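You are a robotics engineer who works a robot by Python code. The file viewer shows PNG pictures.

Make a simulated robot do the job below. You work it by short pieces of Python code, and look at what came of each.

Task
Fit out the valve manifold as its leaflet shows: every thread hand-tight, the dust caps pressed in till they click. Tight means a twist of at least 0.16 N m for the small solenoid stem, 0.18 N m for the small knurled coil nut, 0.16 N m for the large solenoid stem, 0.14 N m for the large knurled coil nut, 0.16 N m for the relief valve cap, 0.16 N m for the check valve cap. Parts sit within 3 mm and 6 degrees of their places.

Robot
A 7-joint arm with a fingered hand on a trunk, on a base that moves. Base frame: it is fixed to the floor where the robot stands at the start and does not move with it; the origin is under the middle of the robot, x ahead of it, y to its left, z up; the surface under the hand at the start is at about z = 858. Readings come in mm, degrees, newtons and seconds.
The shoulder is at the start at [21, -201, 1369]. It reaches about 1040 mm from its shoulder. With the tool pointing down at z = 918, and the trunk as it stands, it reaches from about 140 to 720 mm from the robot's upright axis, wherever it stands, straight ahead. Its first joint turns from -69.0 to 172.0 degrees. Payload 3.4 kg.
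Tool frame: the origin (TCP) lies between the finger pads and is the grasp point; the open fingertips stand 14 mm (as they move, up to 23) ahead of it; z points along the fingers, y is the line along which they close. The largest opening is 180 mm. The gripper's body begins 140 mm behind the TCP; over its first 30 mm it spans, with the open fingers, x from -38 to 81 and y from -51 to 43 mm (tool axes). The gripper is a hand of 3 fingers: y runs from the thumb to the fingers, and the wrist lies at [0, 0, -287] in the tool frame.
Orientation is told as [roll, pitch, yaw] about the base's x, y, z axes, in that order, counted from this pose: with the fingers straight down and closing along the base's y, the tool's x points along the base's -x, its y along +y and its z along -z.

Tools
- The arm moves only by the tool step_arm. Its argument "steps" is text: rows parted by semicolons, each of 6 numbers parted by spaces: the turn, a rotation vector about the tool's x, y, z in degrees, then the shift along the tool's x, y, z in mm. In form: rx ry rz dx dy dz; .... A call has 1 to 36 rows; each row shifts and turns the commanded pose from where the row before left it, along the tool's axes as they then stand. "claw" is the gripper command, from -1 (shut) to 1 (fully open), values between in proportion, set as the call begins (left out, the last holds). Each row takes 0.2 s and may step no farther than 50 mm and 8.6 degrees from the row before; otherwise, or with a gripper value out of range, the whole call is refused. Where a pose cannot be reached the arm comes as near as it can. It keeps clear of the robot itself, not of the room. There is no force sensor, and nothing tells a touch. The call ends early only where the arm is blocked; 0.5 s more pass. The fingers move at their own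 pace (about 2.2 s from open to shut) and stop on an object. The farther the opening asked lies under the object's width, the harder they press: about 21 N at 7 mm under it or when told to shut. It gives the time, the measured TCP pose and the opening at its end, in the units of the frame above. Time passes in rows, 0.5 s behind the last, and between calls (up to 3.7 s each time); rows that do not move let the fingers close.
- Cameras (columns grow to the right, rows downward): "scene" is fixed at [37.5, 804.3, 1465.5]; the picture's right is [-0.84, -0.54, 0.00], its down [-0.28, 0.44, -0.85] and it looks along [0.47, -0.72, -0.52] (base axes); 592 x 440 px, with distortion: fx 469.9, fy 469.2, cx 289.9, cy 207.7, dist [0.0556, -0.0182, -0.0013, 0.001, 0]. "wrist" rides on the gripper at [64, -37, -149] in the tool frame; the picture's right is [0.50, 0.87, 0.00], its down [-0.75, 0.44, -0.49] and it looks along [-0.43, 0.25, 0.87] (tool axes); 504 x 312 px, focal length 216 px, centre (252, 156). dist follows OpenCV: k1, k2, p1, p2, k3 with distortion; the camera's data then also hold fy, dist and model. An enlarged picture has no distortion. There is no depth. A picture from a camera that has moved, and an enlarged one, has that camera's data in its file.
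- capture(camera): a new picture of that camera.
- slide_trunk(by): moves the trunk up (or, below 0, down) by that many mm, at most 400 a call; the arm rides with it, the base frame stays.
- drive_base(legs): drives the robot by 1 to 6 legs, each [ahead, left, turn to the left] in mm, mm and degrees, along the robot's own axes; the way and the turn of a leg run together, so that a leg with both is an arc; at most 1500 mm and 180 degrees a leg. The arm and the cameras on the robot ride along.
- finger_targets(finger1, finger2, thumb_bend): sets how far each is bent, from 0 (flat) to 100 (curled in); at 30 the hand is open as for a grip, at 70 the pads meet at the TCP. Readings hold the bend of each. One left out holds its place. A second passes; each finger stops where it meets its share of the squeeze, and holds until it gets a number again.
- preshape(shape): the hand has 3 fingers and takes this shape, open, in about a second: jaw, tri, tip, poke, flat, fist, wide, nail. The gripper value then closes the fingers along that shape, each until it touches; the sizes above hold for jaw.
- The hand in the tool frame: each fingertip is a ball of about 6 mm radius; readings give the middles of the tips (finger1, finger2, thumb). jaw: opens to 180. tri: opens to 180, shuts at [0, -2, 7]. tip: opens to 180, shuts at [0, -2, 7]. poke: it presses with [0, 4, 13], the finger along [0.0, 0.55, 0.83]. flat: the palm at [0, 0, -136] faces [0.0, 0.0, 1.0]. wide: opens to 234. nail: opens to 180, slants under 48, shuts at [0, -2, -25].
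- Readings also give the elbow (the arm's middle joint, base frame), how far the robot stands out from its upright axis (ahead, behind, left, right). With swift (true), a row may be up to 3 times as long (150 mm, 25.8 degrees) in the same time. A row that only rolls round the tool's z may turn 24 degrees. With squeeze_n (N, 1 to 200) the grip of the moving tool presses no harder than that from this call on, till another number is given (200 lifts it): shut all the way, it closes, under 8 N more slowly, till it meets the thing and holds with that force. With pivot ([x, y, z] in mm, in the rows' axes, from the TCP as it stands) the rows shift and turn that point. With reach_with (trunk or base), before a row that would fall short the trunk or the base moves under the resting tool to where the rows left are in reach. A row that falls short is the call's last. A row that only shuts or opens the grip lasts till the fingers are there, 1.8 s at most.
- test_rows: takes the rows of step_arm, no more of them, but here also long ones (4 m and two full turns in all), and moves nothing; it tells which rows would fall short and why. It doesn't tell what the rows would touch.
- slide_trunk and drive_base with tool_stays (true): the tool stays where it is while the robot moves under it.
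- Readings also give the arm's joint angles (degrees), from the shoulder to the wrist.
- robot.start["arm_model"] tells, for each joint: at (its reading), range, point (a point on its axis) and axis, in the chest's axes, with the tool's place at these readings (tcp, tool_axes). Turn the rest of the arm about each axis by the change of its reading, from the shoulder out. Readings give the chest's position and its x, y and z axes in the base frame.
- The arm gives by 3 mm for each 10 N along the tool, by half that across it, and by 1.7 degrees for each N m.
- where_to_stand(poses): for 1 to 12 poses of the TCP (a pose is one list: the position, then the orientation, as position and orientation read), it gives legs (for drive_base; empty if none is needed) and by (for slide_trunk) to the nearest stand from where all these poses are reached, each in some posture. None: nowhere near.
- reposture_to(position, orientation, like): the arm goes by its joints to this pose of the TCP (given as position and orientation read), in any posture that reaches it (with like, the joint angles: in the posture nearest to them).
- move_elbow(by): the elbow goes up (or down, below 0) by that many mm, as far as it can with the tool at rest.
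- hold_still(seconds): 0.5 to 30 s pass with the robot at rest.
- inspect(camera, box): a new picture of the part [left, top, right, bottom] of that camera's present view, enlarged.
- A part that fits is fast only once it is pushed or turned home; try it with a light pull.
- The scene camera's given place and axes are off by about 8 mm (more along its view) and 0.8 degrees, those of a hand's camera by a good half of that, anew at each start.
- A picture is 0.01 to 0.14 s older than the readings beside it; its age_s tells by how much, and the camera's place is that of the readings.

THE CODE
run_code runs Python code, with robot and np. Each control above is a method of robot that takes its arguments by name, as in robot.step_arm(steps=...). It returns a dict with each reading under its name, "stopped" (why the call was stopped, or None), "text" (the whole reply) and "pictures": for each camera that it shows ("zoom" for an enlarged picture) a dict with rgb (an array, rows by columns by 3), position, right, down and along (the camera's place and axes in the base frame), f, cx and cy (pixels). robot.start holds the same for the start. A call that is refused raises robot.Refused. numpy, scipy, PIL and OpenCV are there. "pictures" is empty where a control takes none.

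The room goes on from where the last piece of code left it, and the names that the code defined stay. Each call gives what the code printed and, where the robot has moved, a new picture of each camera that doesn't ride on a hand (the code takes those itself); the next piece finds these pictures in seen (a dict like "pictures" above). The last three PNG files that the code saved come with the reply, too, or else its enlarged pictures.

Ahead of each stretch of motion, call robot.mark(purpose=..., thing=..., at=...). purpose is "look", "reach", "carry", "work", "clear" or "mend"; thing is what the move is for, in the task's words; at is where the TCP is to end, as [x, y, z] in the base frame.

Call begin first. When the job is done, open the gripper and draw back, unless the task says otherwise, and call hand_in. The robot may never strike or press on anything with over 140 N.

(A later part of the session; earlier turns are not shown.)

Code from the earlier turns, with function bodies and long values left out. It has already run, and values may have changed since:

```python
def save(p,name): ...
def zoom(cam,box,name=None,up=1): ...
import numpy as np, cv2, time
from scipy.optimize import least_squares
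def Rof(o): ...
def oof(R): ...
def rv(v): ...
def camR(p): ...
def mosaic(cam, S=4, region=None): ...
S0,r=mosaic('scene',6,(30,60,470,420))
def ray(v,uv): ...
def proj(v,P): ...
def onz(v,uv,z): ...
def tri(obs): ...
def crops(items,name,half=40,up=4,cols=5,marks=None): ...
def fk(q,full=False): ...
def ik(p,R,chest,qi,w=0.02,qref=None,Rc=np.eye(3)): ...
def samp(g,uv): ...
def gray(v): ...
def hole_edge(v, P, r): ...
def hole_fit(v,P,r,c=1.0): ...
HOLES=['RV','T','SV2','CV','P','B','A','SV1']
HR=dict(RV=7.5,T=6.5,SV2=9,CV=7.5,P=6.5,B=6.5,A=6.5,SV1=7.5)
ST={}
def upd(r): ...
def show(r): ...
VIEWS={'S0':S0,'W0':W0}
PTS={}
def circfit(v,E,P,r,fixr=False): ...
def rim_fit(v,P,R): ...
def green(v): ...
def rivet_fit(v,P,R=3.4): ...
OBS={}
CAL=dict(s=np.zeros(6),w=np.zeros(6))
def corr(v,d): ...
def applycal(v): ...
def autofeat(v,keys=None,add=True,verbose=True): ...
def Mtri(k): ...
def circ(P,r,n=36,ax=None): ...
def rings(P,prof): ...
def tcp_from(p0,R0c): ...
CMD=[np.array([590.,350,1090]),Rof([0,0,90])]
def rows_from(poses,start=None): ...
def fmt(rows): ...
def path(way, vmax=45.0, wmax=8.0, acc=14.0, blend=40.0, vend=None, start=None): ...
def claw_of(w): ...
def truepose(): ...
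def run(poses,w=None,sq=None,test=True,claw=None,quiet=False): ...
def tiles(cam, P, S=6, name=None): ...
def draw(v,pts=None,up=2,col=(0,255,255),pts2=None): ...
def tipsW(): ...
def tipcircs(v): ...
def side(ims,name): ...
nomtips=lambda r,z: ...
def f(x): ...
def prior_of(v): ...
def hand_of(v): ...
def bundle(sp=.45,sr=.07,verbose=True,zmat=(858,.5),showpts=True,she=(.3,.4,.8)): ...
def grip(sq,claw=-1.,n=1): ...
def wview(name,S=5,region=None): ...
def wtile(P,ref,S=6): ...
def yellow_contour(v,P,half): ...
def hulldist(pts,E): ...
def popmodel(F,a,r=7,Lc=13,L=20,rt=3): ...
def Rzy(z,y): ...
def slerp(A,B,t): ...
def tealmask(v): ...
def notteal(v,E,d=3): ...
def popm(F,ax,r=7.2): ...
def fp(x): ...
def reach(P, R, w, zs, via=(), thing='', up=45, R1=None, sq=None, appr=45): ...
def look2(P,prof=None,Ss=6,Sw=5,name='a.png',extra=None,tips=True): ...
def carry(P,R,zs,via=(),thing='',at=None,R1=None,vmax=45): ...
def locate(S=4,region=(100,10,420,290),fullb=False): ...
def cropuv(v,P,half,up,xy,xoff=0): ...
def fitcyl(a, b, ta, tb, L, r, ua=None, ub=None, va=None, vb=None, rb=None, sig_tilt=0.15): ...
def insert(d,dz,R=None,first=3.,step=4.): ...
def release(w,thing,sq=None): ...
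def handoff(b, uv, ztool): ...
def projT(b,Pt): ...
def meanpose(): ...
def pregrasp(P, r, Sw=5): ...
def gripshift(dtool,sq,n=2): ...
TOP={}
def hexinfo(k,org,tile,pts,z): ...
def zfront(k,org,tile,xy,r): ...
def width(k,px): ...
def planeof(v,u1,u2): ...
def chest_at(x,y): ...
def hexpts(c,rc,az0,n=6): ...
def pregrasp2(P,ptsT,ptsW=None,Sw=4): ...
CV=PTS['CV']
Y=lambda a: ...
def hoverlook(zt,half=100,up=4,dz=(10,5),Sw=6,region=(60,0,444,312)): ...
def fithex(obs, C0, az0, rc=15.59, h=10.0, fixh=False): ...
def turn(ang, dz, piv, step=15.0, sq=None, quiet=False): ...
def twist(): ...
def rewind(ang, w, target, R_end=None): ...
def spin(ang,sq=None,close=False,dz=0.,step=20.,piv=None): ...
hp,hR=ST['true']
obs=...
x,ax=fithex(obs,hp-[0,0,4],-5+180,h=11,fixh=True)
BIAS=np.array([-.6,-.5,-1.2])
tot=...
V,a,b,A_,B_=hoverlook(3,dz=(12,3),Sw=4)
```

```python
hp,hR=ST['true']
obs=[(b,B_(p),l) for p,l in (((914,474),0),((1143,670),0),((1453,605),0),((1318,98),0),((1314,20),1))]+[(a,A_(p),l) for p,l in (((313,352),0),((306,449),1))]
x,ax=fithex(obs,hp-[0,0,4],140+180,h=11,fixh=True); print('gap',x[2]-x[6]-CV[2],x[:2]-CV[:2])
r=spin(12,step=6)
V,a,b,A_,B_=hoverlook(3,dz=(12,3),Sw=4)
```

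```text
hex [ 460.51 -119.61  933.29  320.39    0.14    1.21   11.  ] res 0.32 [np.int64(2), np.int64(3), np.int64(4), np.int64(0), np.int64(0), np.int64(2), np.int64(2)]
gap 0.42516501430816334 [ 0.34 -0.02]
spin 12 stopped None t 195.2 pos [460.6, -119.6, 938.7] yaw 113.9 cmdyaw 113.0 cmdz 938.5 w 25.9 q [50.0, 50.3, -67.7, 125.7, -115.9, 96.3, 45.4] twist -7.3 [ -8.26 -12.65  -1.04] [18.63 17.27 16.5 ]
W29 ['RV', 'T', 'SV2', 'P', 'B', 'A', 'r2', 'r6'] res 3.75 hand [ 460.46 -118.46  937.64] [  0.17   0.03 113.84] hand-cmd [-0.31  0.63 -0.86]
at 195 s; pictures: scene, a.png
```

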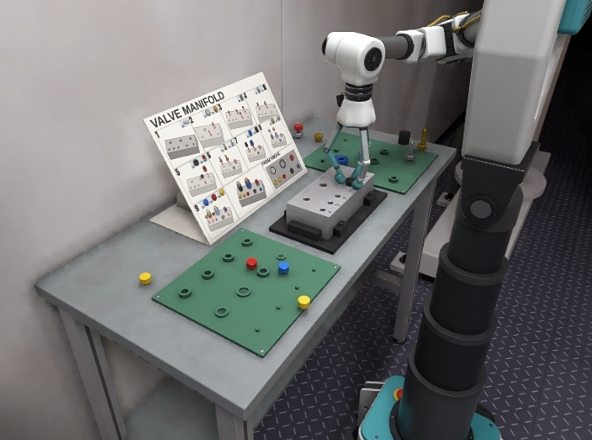

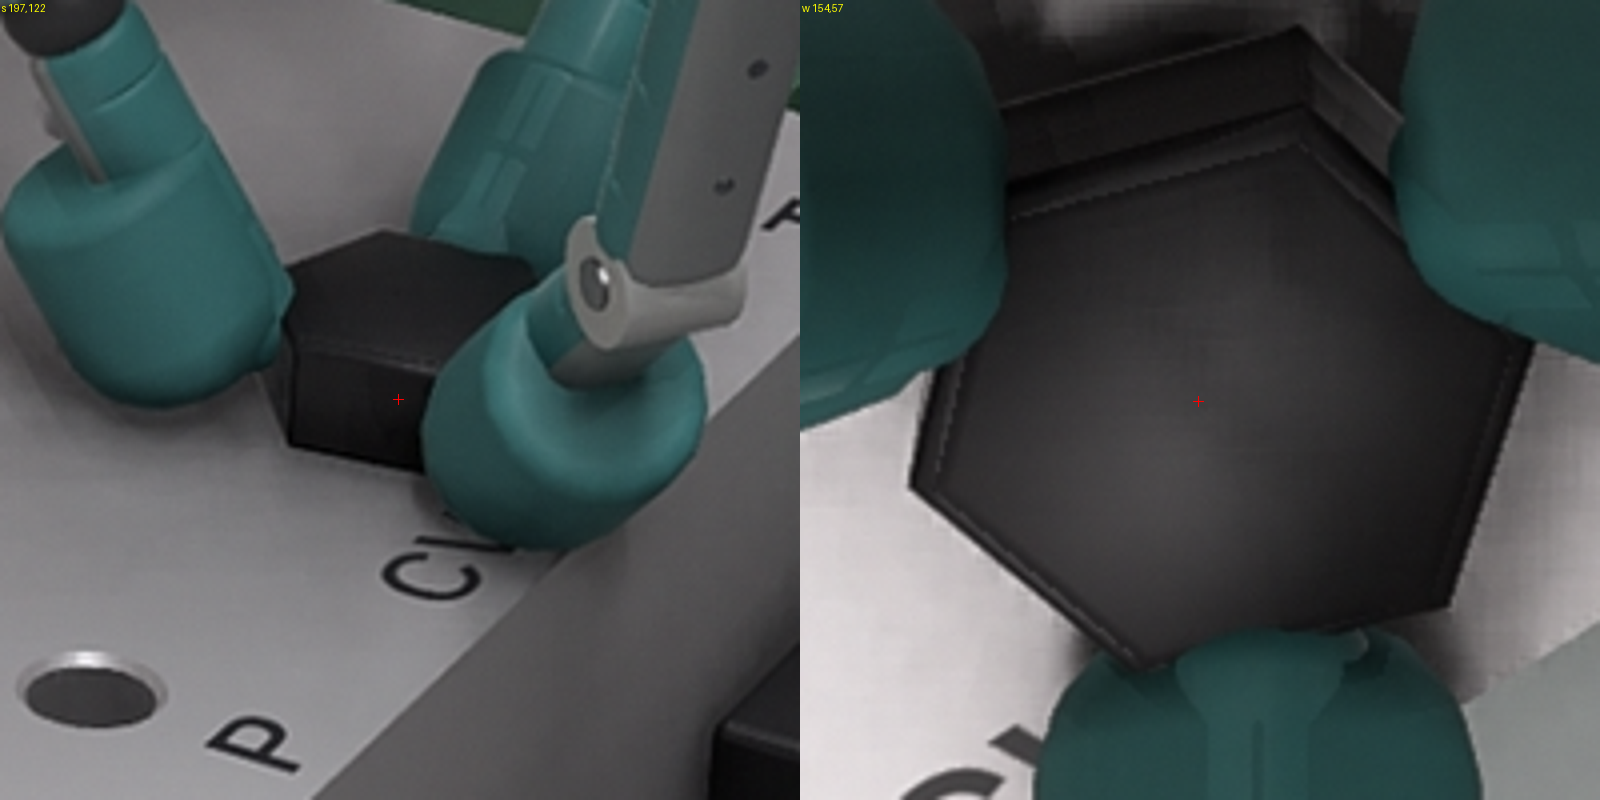

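```python
def checkblock(keys=('A','B','P','SV1','T')):
    s_,_=mosaic('scene',6,(296,160,380,225)); s_['p0']=S0['p0']; s_['R0']=S0['R0']; applycal(s_)
    for k in keys:
        try:
            h=hole_fit(s_,PTS[k],HR[k],1.2)
            if h: print(k,(onz(s_,h[0],PTS[k][2])-onz(S0,OBS['S0',k],PTS[k][2]))[:2],'sd %.2f'%h[2],end=' | ')
        except Exception as e: print(k,'x',end=' | ')
    print(); return s_
s_=checkblock(('A','B','P','SV1'))
def freeyaw(v):
    ks=[k for (n,k) in OBS if n==v['name']]; pr=prior_of(v)
    def f(d):
        p,R=corr(v,CAL['w']); p=p+d[:3]; R=rv(d[3:])@R; out=[(d-pr)[:3]/2,(d-pr)[3:]/[.15,.15,1]]
        for k in ks:
            q=(PTS[k]-p)@R; out.append((np.array([v['cx'],v['cy']])+v['f']*q[:2]/q[2]-OBS[v['name'],k])/(.25 if k in HOLES else .5))
        return np.concatenate(out)
    s=least_squares(f,pr,loss='soft_l1'); v['dv']=s.x; applycal(v); p,R=hand_of(v); return p,oof(R),np.abs(s.fun).max()
print('before',freeyaw(VIEWS['W28']),'\nloaded',freeyaw(V))
r=release(44,'check valve cap')
V,a,b,A_,B_=hoverlook(3,dz=(12,3),Sw=4); print('free',freeyaw(V))
```

```text
A [-0.1   0.14] sd 0.10 | B [-0.1   0.09] sd 0.09 | P [-0.07  0.08] sd 0.11 | SV1 [-0.05  0.11] sd 0.12 | 
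before (array([ 459.99, -118.06,  937.38]), array([  0.1 ,  -0.03, 125.52]), np.float64(0.6957488447352004)) 
loaded (array([ 460.46, -118.46,  937.64]), array([  0.18,   0.04, 113.84]), np.float64(0.6521059102610707))
stopped: None | t 197.1 pos [461.1, -120.7, 939.8] ori [0.2, 0.0, 113.2] w 43.7 q [50.0, 50.4, -67.6, 125.7, -115.8, 96.3, 46.0] tips [[24.2, 14.2, 8.0], [-24.1, 14.4, 6.8], [0.2, -28.3, 6.5]]
["joints allow a turn about the tool's z of: [140.0, -220.0]"]
W30 ['RV', 'T', 'SV2', 'P', 'B', 'A', 'r2', 'r6'] res 1.28 hand [ 460.42 -119.48  938.39] [  0.14   0.03 113.18] hand-cmd [-0.35 -0.38 -0.11]
free (array([ 460.42, -119.47,  938.39]), array([  0.15,   0.03, 113.19]), np.float64(0.6105849848759135))
at 197 s; pictures: scene, a.png
```

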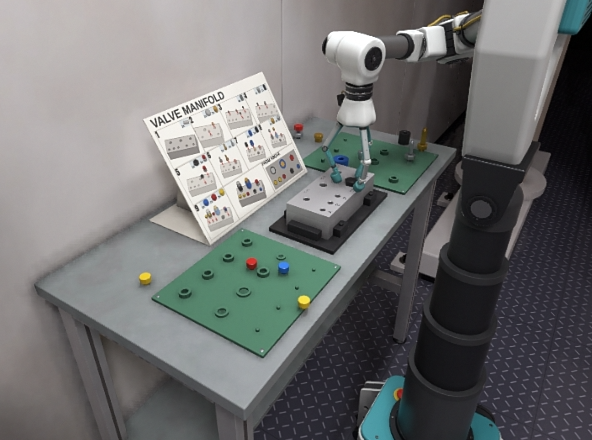

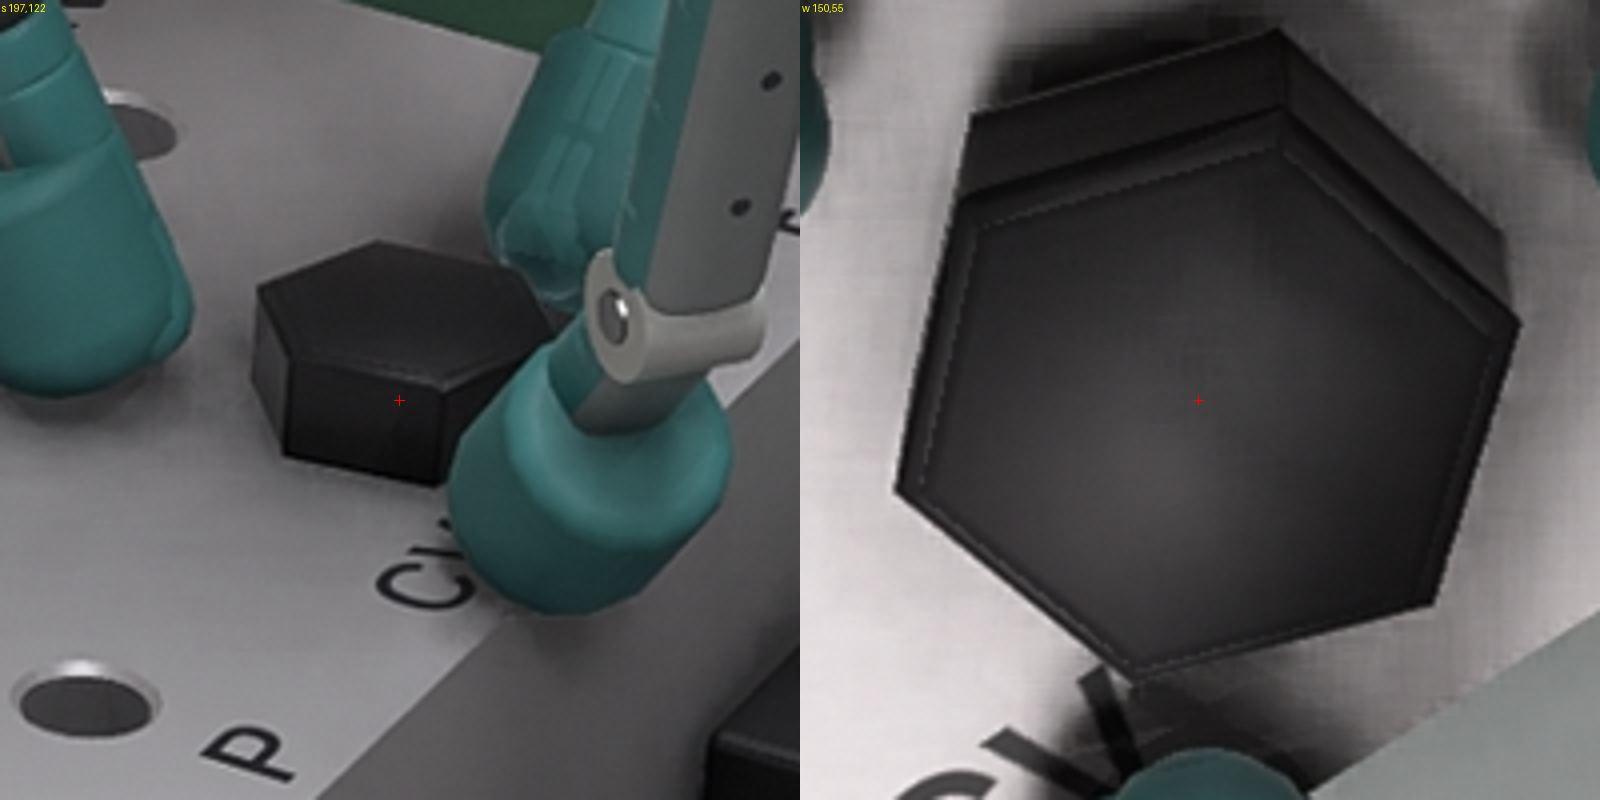

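```python
hp,hR=ST['true']
obs=[(b,B_(p),l) for p,l in (((894,490),0),((1130,680),0),((1435,603),0),((1522,322),0),((1283,103),0),((958,200),0),((1279,28),1),((972,115),1))]+[(a,A_(p),l) for p,l in (((289,362),0),((283,455),1),((440,392),0),((437,485),1),((257,290),0))]
x,ax=fithex(obs,hp-[0,0,5],130+180,h=11,fixh=True); print('gap',x[2]-x[6]-CV[2],x[:2]-CV[:2])
BIAS=np.array([-.3,-.3,-.3])
P=np.r_[TOP['relief'][:2],871.7]
r=reach(P+[0,0,3.3]-BIAS+[0,0,55],Y(32),44,985,thing='relief valve cap',via=[((600,-330,995),Y(70))],R1=Y(108),appr=20)
V=locate(region=(0,0,504,312)); draw(V,np.r_[hexpts(P,15,32),circ(TOP['relief'],14.7)],.75).save('b.png')
a=tiles('scene',P+[0,0,60],3); draw(a,None,2).save('a.png')
```

```text
hex [ 460.36 -119.61  932.92  309.94    0.38    0.95   10.99] res 0.45 [np.int64(2), np.int64(3), np.int64(4), np.int64(5), np.int64(0), np.int64(1), np.int64(0), np.int64(1), np.int64(2), np.int64(2), np.int64(3), np.int64(3), np.int64(1)]
gap 0.07257536362612882 [ 0.19 -0.01]
stopped: None | t 201.4 pos [803.6, -421.0, 928.9] ori [0.0, 0.1, 32.6] w 43.7 q [66.2, 40.4, -56.2, 38.3, -115.1, 86.1, 51.0] tips [[24.2, 14.2, 8.0], [-24.1, 14.4, 6.8], [0.2, -28.3, 6.5]]
["joints allow a turn about the tool's z of: [120.0, -220.0]"]
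  true [ 804.94 -421.01  927.48] [ 0.02  0.12 32.46] true-cmd [ 2.07 -1.35 -2.82] [-0.05  0.11  0.46]
W31 [] res 0.00 hand [ 803.8  -420.56  928.89] [ 0.01  0.07 32.35] hand-cmd [ 0.93 -0.9  -1.41]
at 201 s; pictures: scene, b.png, a.png
```

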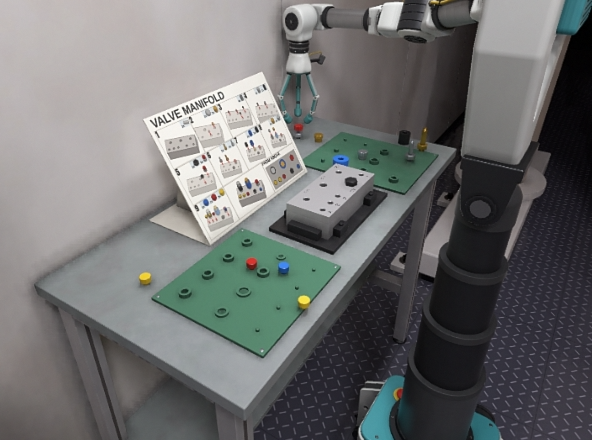

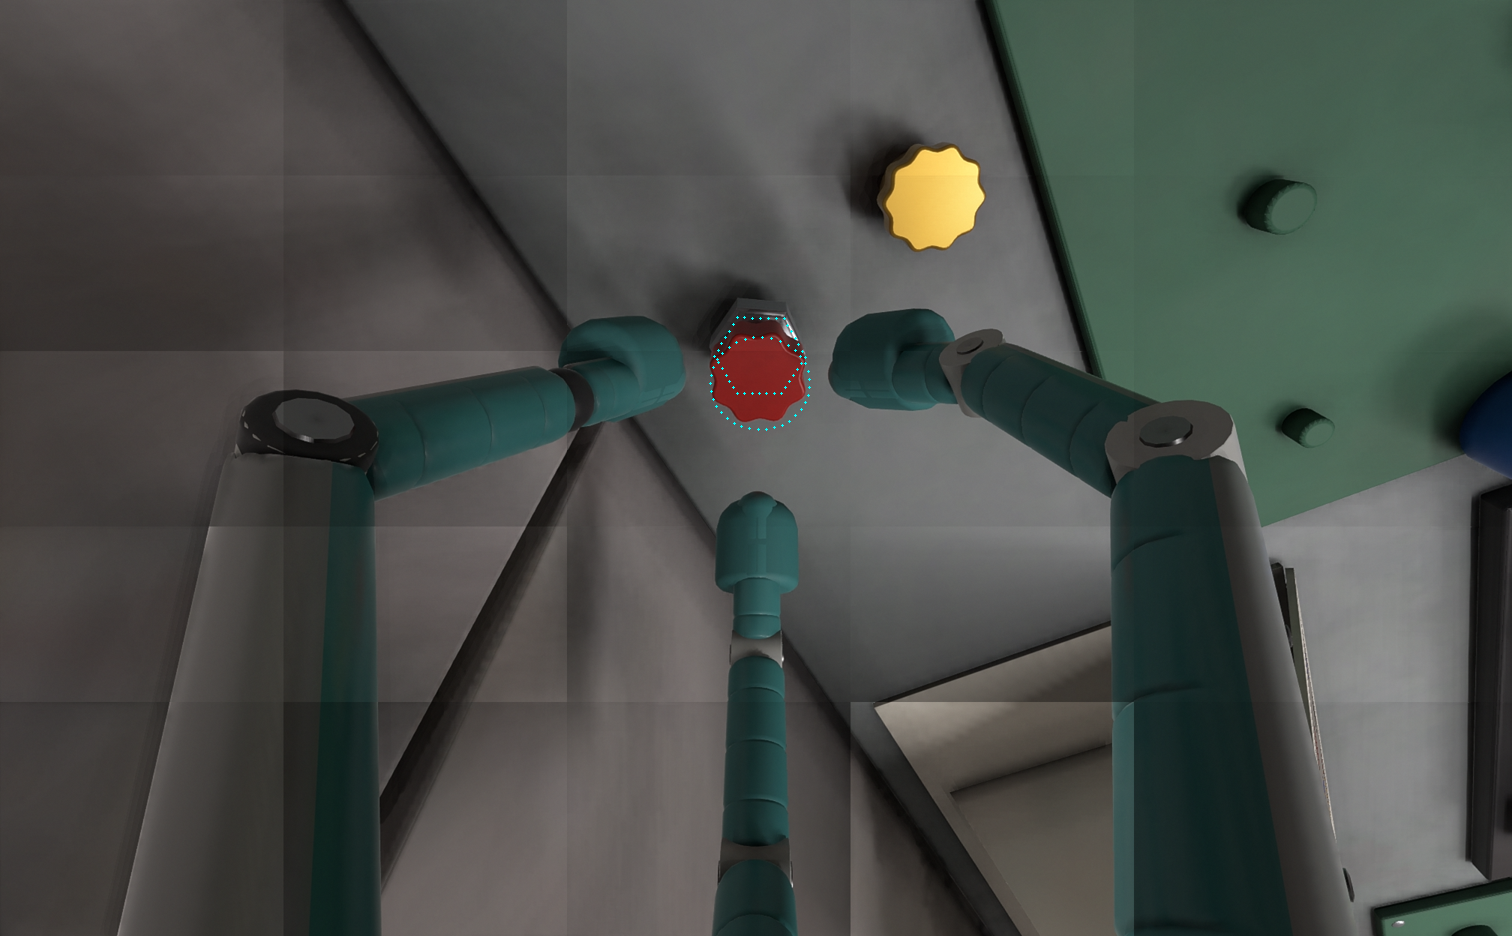

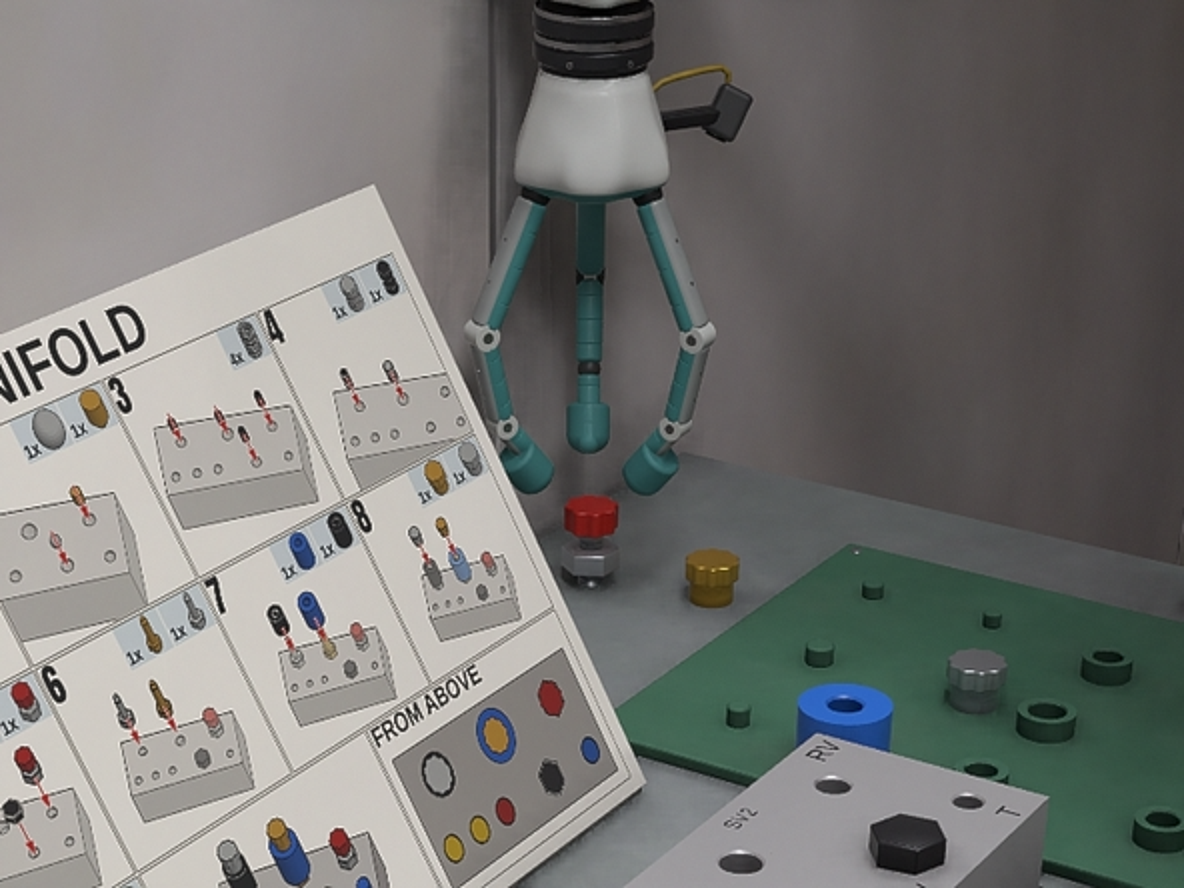

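```python
def colorblob(v,P,test,half=90):
    uv=proj(v,P); x,y=int(uv[0]),int(uv[1]); x0,y0=max(x-half,0),max(y-half,0); a=v['rgb'][y0:y+half,x0:x+half].astype(np.float32)
    m=test(a).astype(np.uint8); cs,_=cv2.findContours(m,cv2.RETR_EXTERNAL,cv2.CHAIN_APPROX_NONE); c=max(cs,key=cv2.contourArea)[:,0]; return c+.5+[x0,y0]
Kc=onz(V,np.array((758,378.5))/.75,TOP['relief'][2]); hp=ST['true'][0]; print(Kc,hp)
tgt=CMD[0]+np.r_[(Kc-hp)[:2],875.0-hp[2]]
r=run(path([(np.r_[tgt[:2],CMD[0][2]-18],Y(31)),(tgt,Y(30))],blend=10,vmax=20,acc=7,vend=4))
a,b,zt=pregrasp2(TOP['relief'],np.r_[circ([0,0,0],14.7),hexpts([0,0,25],15.59,0)],hexpts(P,15,32),Sw=3.3)
```

```text
[ 802.18 -422.21  895.88] [ 803.8  -420.56  928.89]
stopped: None | t 202.9 pos [802.0, -421.5, 876.5] ori [-0.1, 0.3, 30.5] w 43.7 q [63.4, 37.7, -56.4, 32.5, -115.4, 80.8, 50.5] tips [[24.2, 14.2, 8.0], [-24.1, 14.4, 6.8], [0.2, -28.3, 6.5]]
["joints allow a turn about the tool's z of: [120.0, -220.0]"]
  true [ 801.3  -421.2   876.25] [-0.13  0.24 30.5 ] true-cmd [ 0.05  0.11 -0.16] [-0.23  0.14  0.5 ]
top at tool z -19.50314303318885
centre px [508.88 297.83] mm/px(2x) ~0.116
at 203 s; pictures: scene, a.png
```

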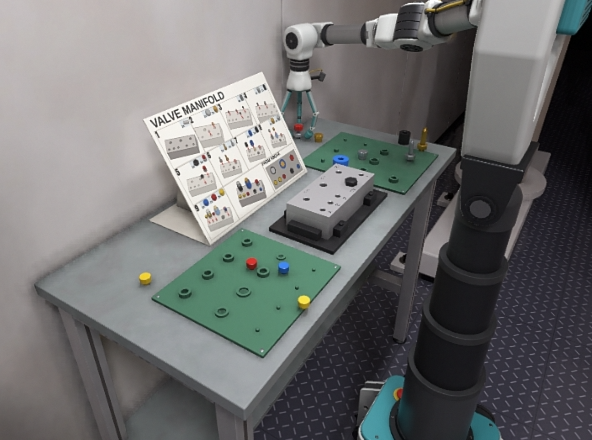

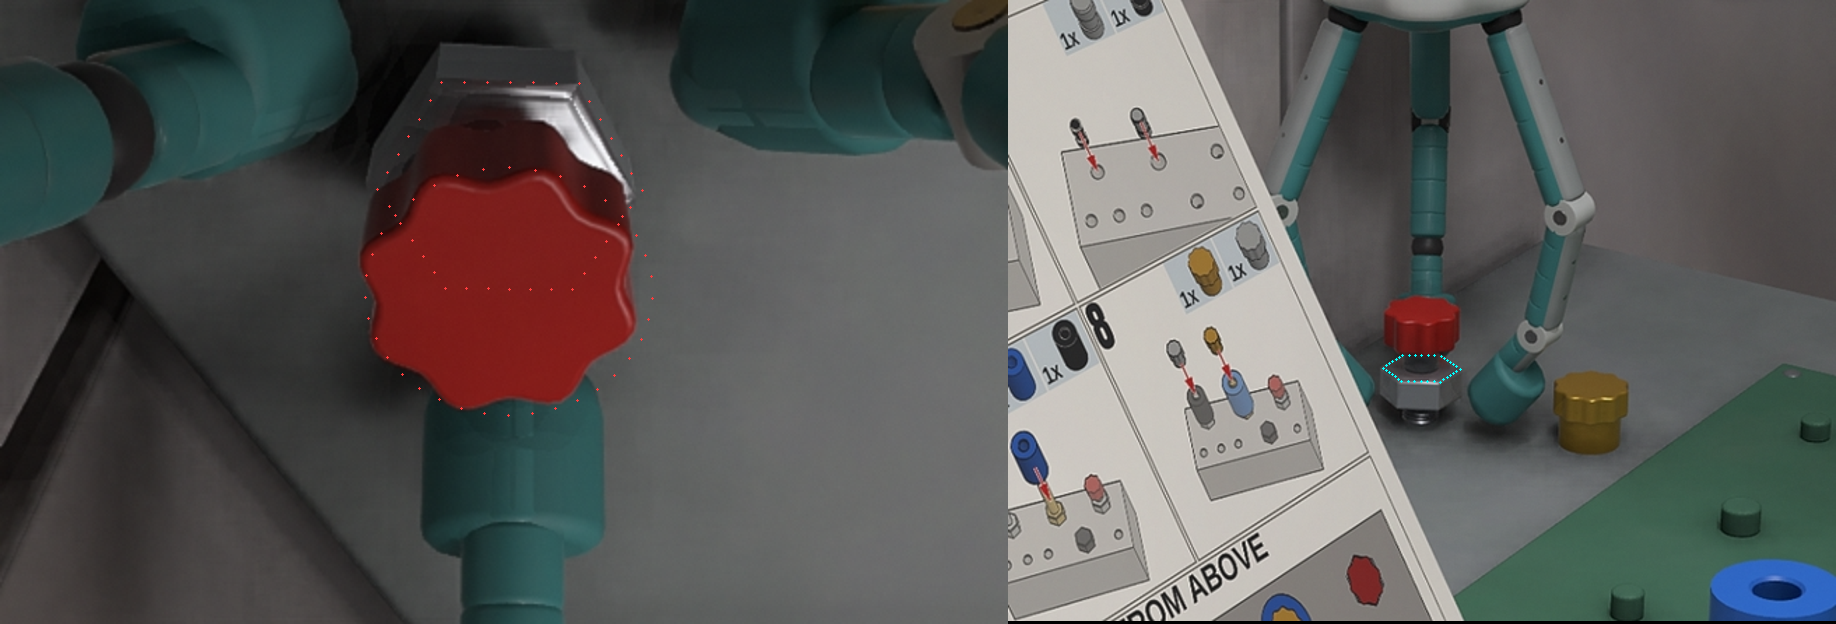

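```python
print(CMD, ST.get('true'))
o=handoff(b,np.array((500,293))/2,zt); print(o)
```

```text
[array([ 801.25, -421.31,  876.41]), array([[-0.87, -0.5 ,  0.  ],
       [-0.5 ,  0.87,  0.  ],
       [ 0.  ,  0.  , -1.  ]])] (array([ 801.3 , -421.2 ,  876.25]), array([[-0.86, -0.51, -0.  ],
       [-0.51,  0.86, -0.  ],
       [ 0.  , -0.  , -1.  ]]))
[  0.04  -1.07 -19.5 ]
at 203 s; pictures: none, as the robot has not moved
```

```python
gripshift([0,-0.9,0.8],7); print(twist())
a,b=look2(TOP['relief'],tips=False)
```

```text
stopped: None | t 204.1 pos [802.5, -421.7, 874.4] ori [-0.1, 0.3, 30.5] w 25.5 q [63.5, 37.5, -56.4, 31.9, -115.4, 80.6, 50.1] tips [[15.3, 8.8, 8.3], [-16.7, 8.6, 6.2], [0.3, -18.4, 5.9]]
["joints allow a turn about the tool's z of: [120.0, -220.0]"]
(np.float64(1.197637719560646), array([-0.09,  2.75,  0.93]), array([17.65, 18.78, 18.4 ]))
at 204 s; pictures: scene, a.png
```

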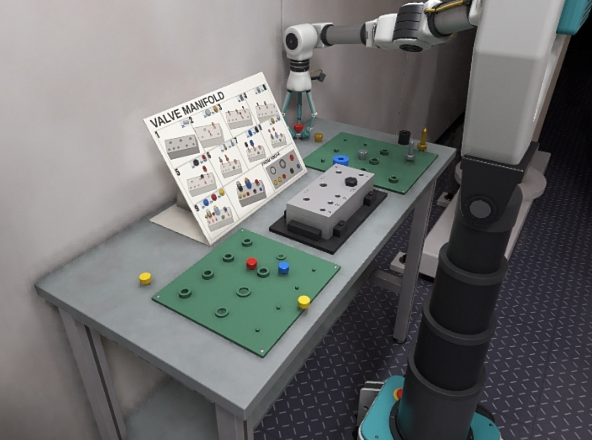

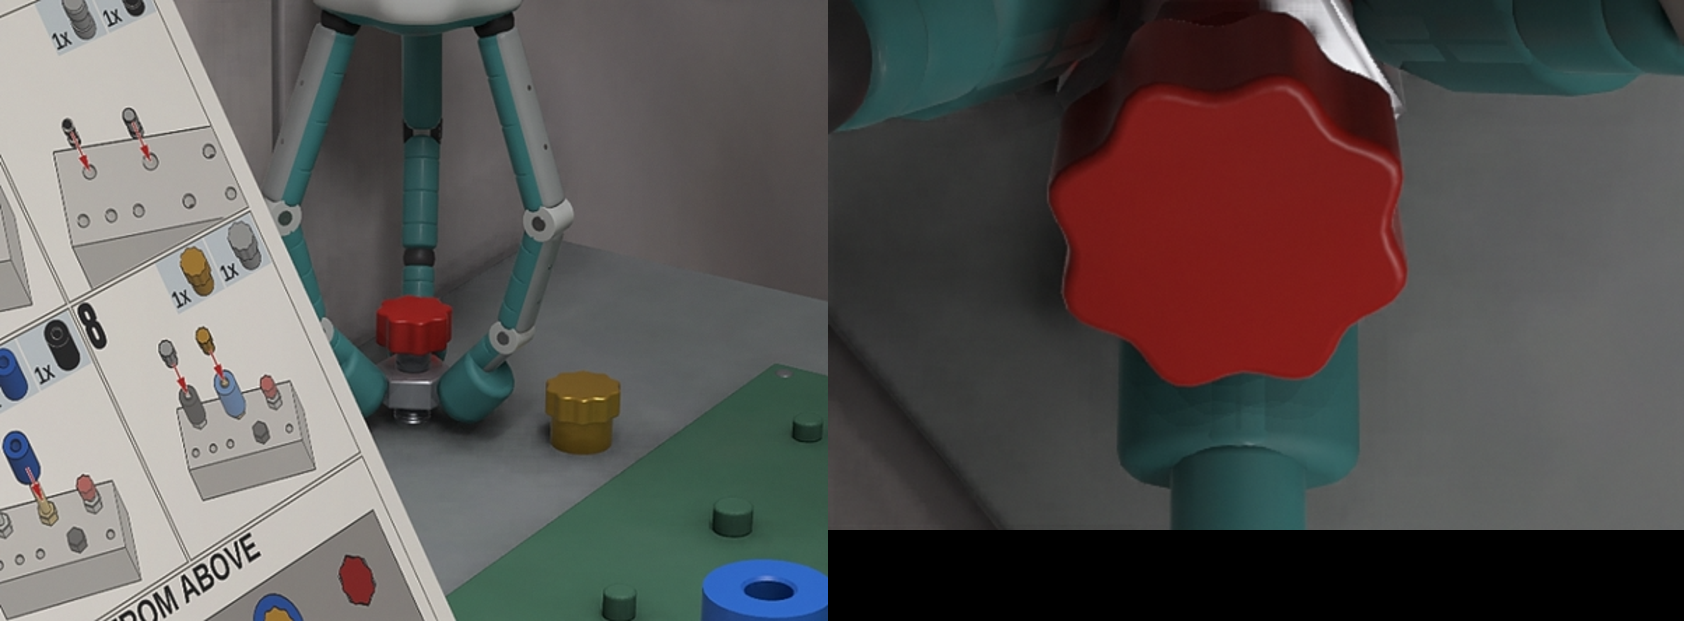

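```python
RV=PTS['RV']
robot.mark(purpose='carry',thing='relief valve cap',at=[float(RV[0]),float(RV[1]),943.])
way=[(np.r_[CMD[0][:2],950],CMD[1]),((715,-400,985),Y(40)),((620,-330,990),Y(130)),((545,-215,990),Y(225)),((RV[0],RV[1],985),Y(270)),((RV[0],RV[1],953.5),Y(270))]
ps=path(way,wmax=8.4,blend=30,vend=5); print(len(ps))
rows=rows_from(ps)
print(max(np.linalg.norm(r[:3]) for r in rows), max(np.linalg.norm(r[3:]) for r in rows))
run(ps,claw=-1,sq=14); print(twist())
V,a,b,A_,B_=hoverlook(0,half=100,up=4,dz=(5,-10),Sw=5)
```

```text
35
8.34083243062106 43.876958144132836
stopped: None | t 212.1 pos [513.0, -159.2, 953.0] ori [-0.1, 0.0, -89.7] w 26.0 q [58.0, 55.3, -71.3, 118.7, -109.7, 91.4, -119.9] tips [[13.7, 8.5, 7.2], [-14.9, 9.2, 7.1], [0.3, -18.2, 5.8]]
["joints allow a turn about the tool's z of: [300.0, -50.0]"]
  true [ 513.88 -159.29  953.28] [ -0.04  -0.01 -89.64] true-cmd [-0.86 -0.57 -0.22] [-0.01  0.04  0.36]
(np.float64(0.35604767536932513), array([ 1.82, -1.69,  0.94]), array([16.12, 17.51, 18.2 ]))
W32 ['T', 'SV2'] res 2.45 hand [ 512.63 -159.08  952.72] [ -0.08  -0.01 -89.71] hand-cmd [-2.11 -0.35 -0.78]
at 212 s; pictures: scene, a.png
```

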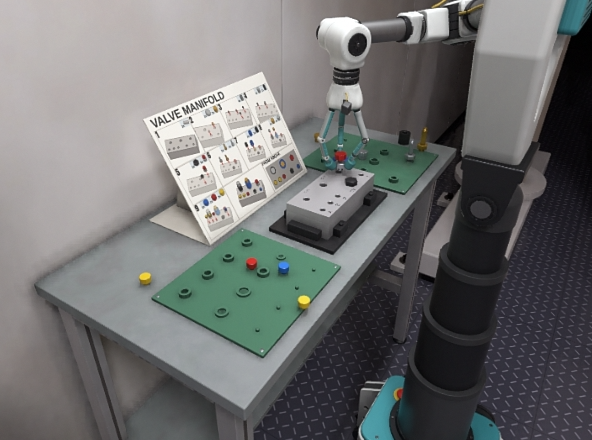

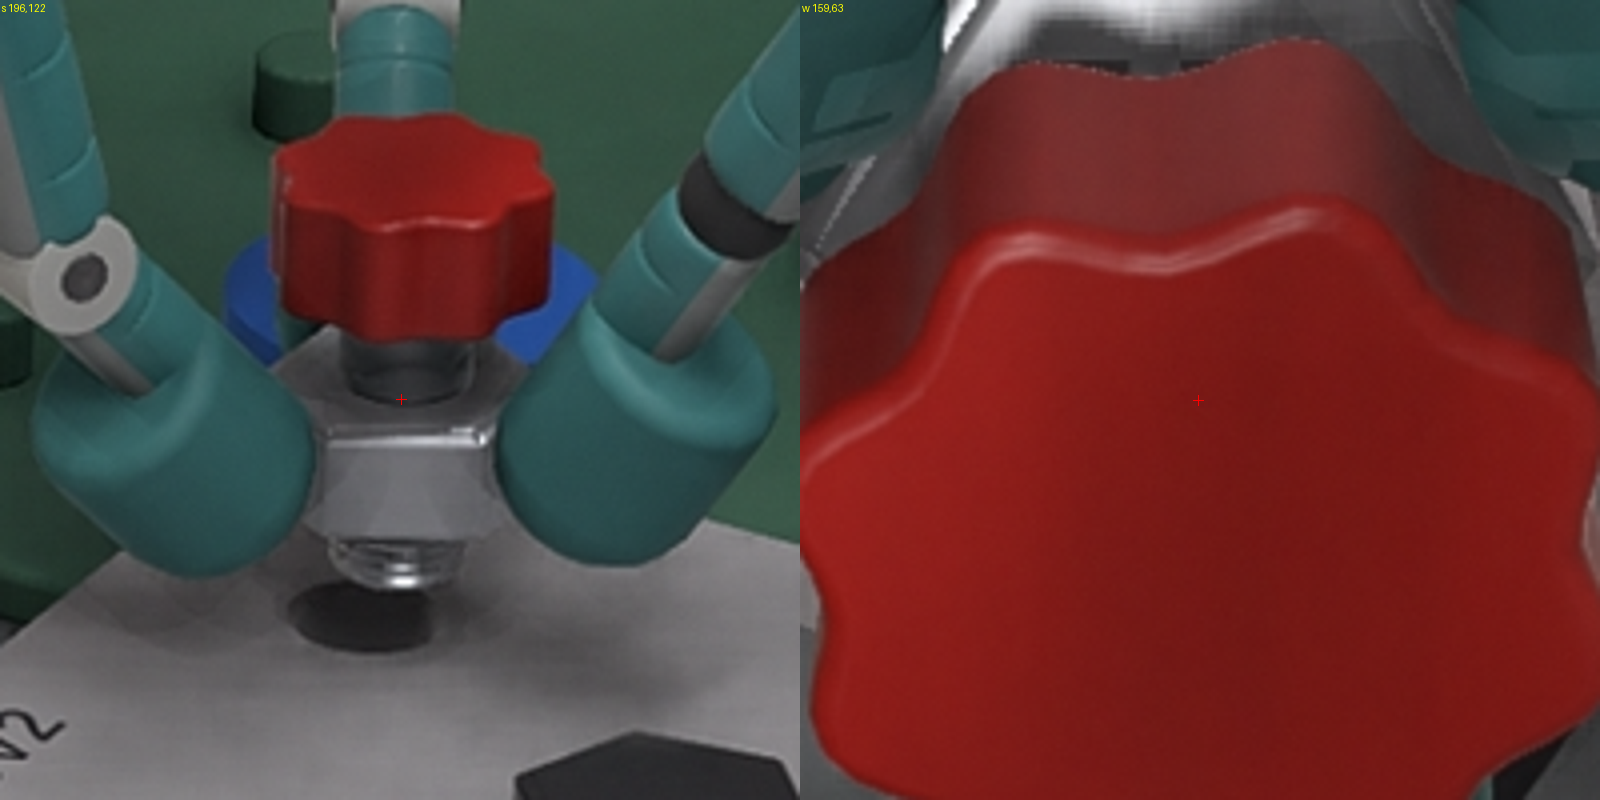

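```python
hp=np.concatenate([circ(PTS[k],HR[k]) for k in HOLES])
im=draw(V,hp,.8); im.save('b.png')
draw(b,circ(ST['true'][0]+[0,0,20.5],14.75),3).save('a.png')
```

```text
at 212 s; pictures: b.png, a.png
```

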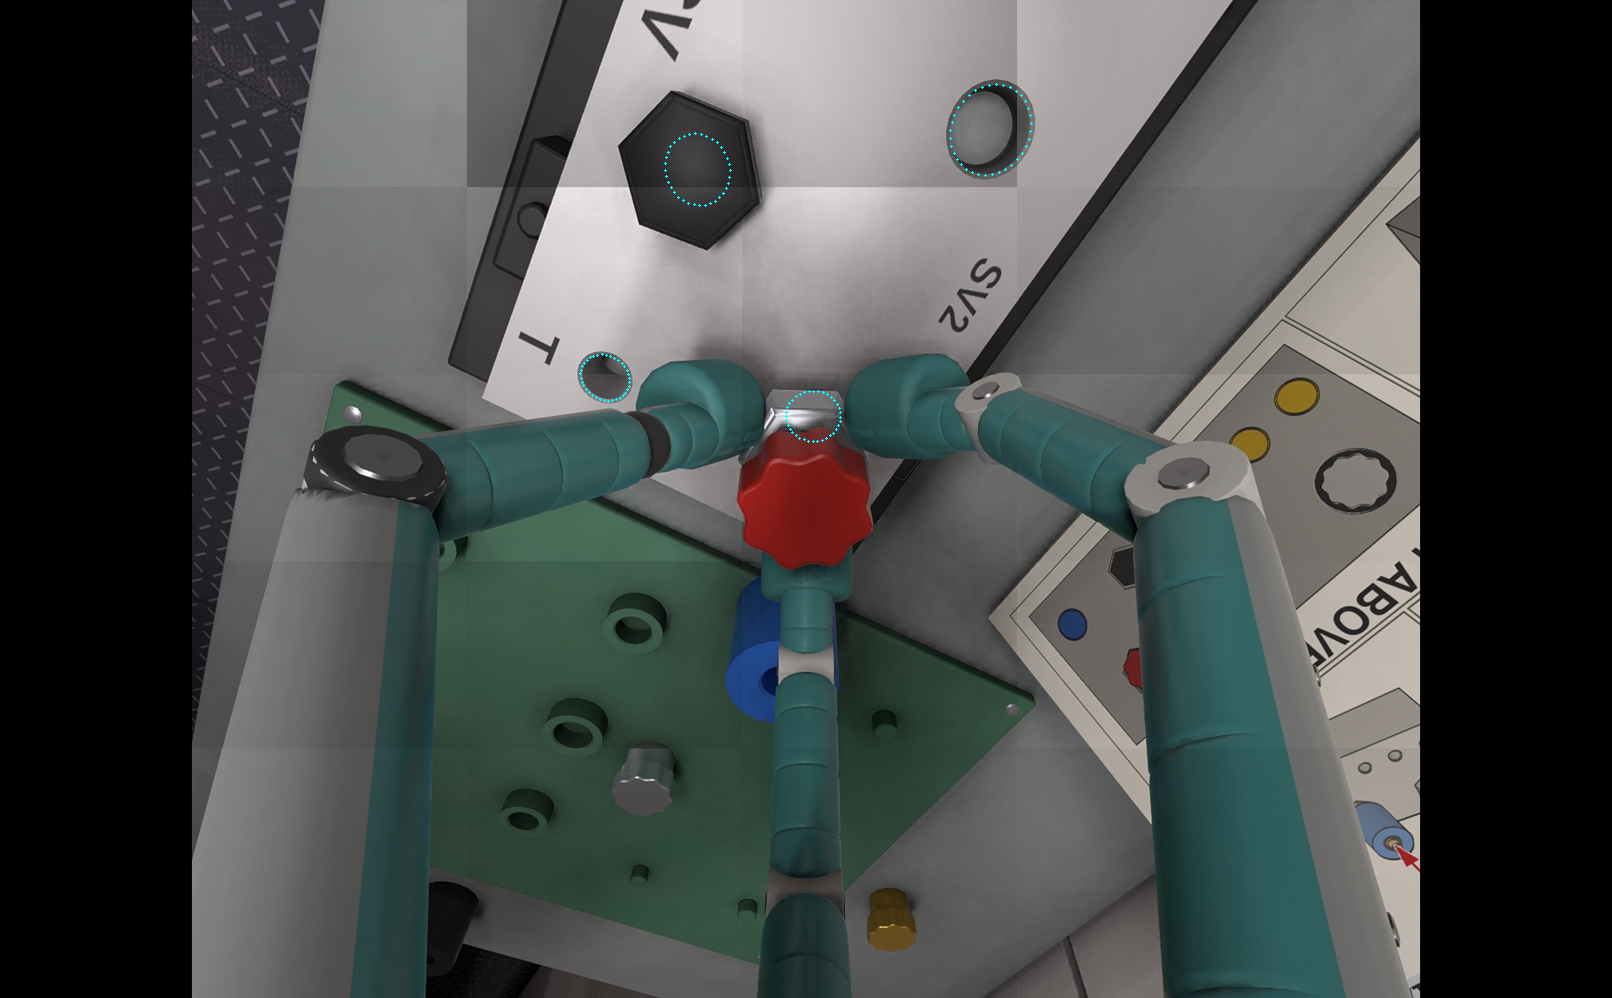

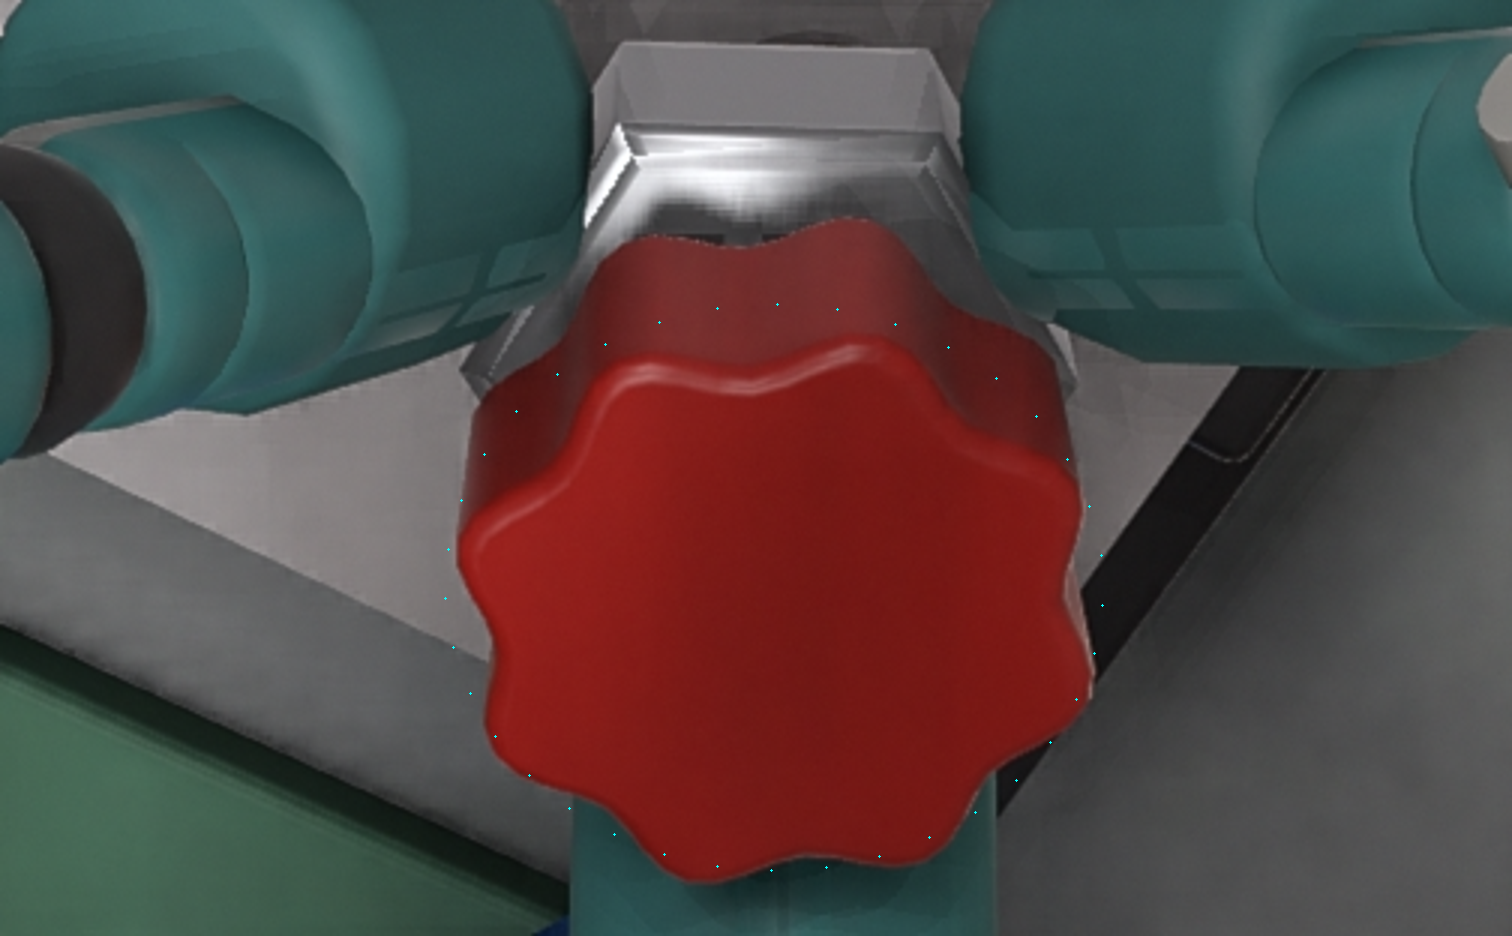

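```python
obs=[(b,np.array(q)/3.,l) for q,l in [((622,43),1),((930,49),1),((622,124),0),((942,132),0),((462,372),0),((1079,382),0)]]
obs+=[(a,A_(q),l) for q,l in [((328,446),0),((488,443),0),((328,541),1),((479,539),1)]]
x,ax=fithex(obs,ST['true'][0]+[0,0,-4],30,h=11)
print(ax,'tilt',np.degrees(np.arccos(-ax[2])))
Tk=tri([(a,A_((413,170))),(b,np.array((780,612))/3.)]); print('knob',Tk)
tip=x[:3]+ax*21; print('tip',tip,'RV',RV,'d',RV-tip)
ax2=(x[:3]-Tk[0]); print(ax2, ax2/np.linalg.norm(ax2))
pts=np.r_[circ(tip,7,60,ax),circ(RV,8.45,60)]
im=draw(a,pts,5); c=proj(a,RV+[0,0,20])*5; im.crop((c[0]-500,c[1]-450,c[0]+500,c[1]+450)).save('a.png')
```

```text
hex [ 512.69 -159.68  949.35   28.7    -2.16    1.37   11.33] res 0.67 [np.int64(2), np.int64(1), np.int64(2), np.int64(1), np.int64(3), np.int64(0), np.int64(1), np.int64(2), np.int64(1), np.int64(2)]
[-0.02 -0.04 -1.  ] tilt 2.5597331868360733
knob (array([ 513.  , -159.04,  973.87]), [0.08298585843402827, 0.08298585843384026])
tip [ 512.19 -160.47  928.37] RV [ 514.74 -158.73  921.85] d [ 2.56  1.75 -6.52]
[ -0.31  -0.65 -24.52] [-0.01 -0.03 -1.  ]
at 212 s; pictures: a.png
```

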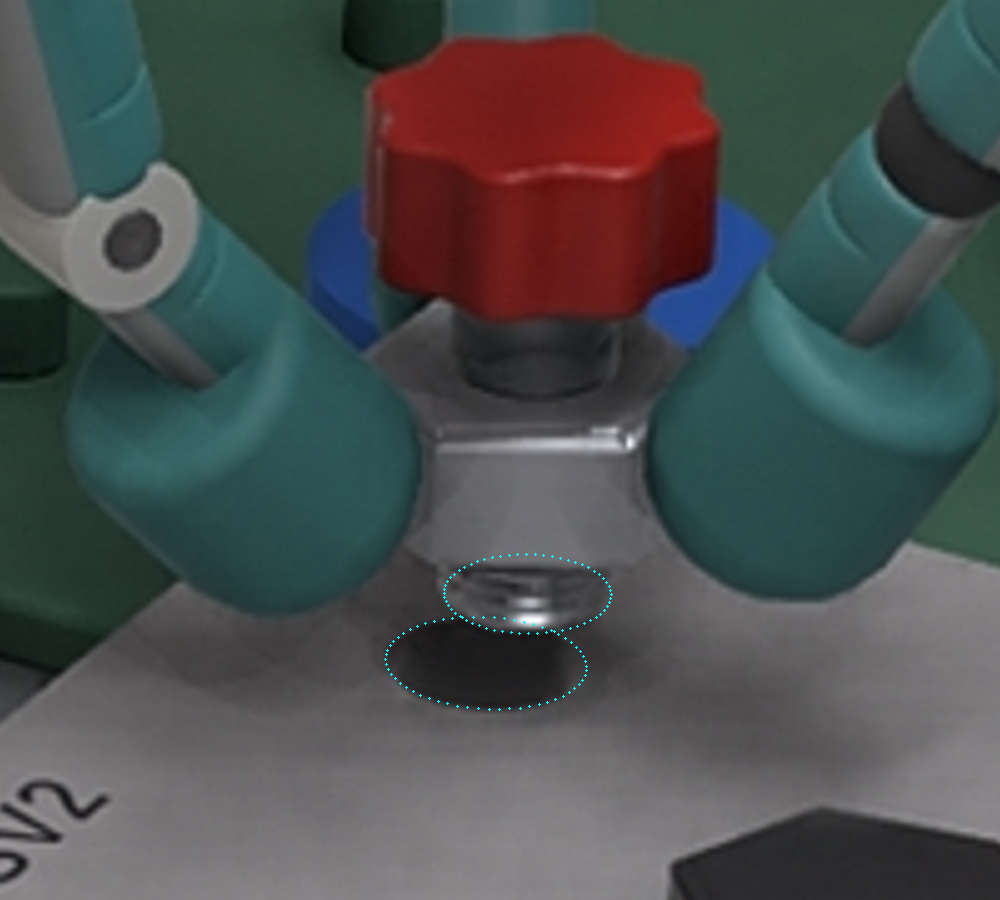

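```python
off_relief=ST['true'][1].T@(x[:3]-ST['true'][0]); print(off_relief)
insert([2.1,1.4],14.5,first=4.5,step=3.5); print(twist())
V,a,b,A_,B_=hoverlook(0,half=100,up=4,dz=(5,-10),Sw=5)
draw(b,None,3).save('b.png')
```

```text
[-0.61  0.06  3.37]
stopped: None | t 213.4 pos [515.2, -159.1, 941.3] ori [-0.2, 0.0, -89.7] w 26.0 q [57.2, 54.8, -71.8, 117.5, -110.8, 90.4, -120.4] tips [[13.7, 8.5, 7.2], [-14.7, 8.2, 5.8], [0.3, -18.2, 5.8]]
["joints allow a turn about the tool's z of: [310.0, -50.0]"]
  true [ 516.73 -159.46  940.83] [ -0.07   0.02 -89.71] true-cmd [-0.11 -2.14  1.83] [0.02 0.07 0.29]
(np.float64(1.2025321329315375), array([1.82, 0.85, 0.94]), array([16.12, 16.83, 18.2 ]))
W33 ['T', 'SV2', 'r4'] res 2.19 hand [ 515.23 -157.85  940.8 ] [ -0.1    0.   -89.73] hand-cmd [-1.61 -0.52  1.8 ]
at 213 s; pictures: scene, a.png, b.png
```

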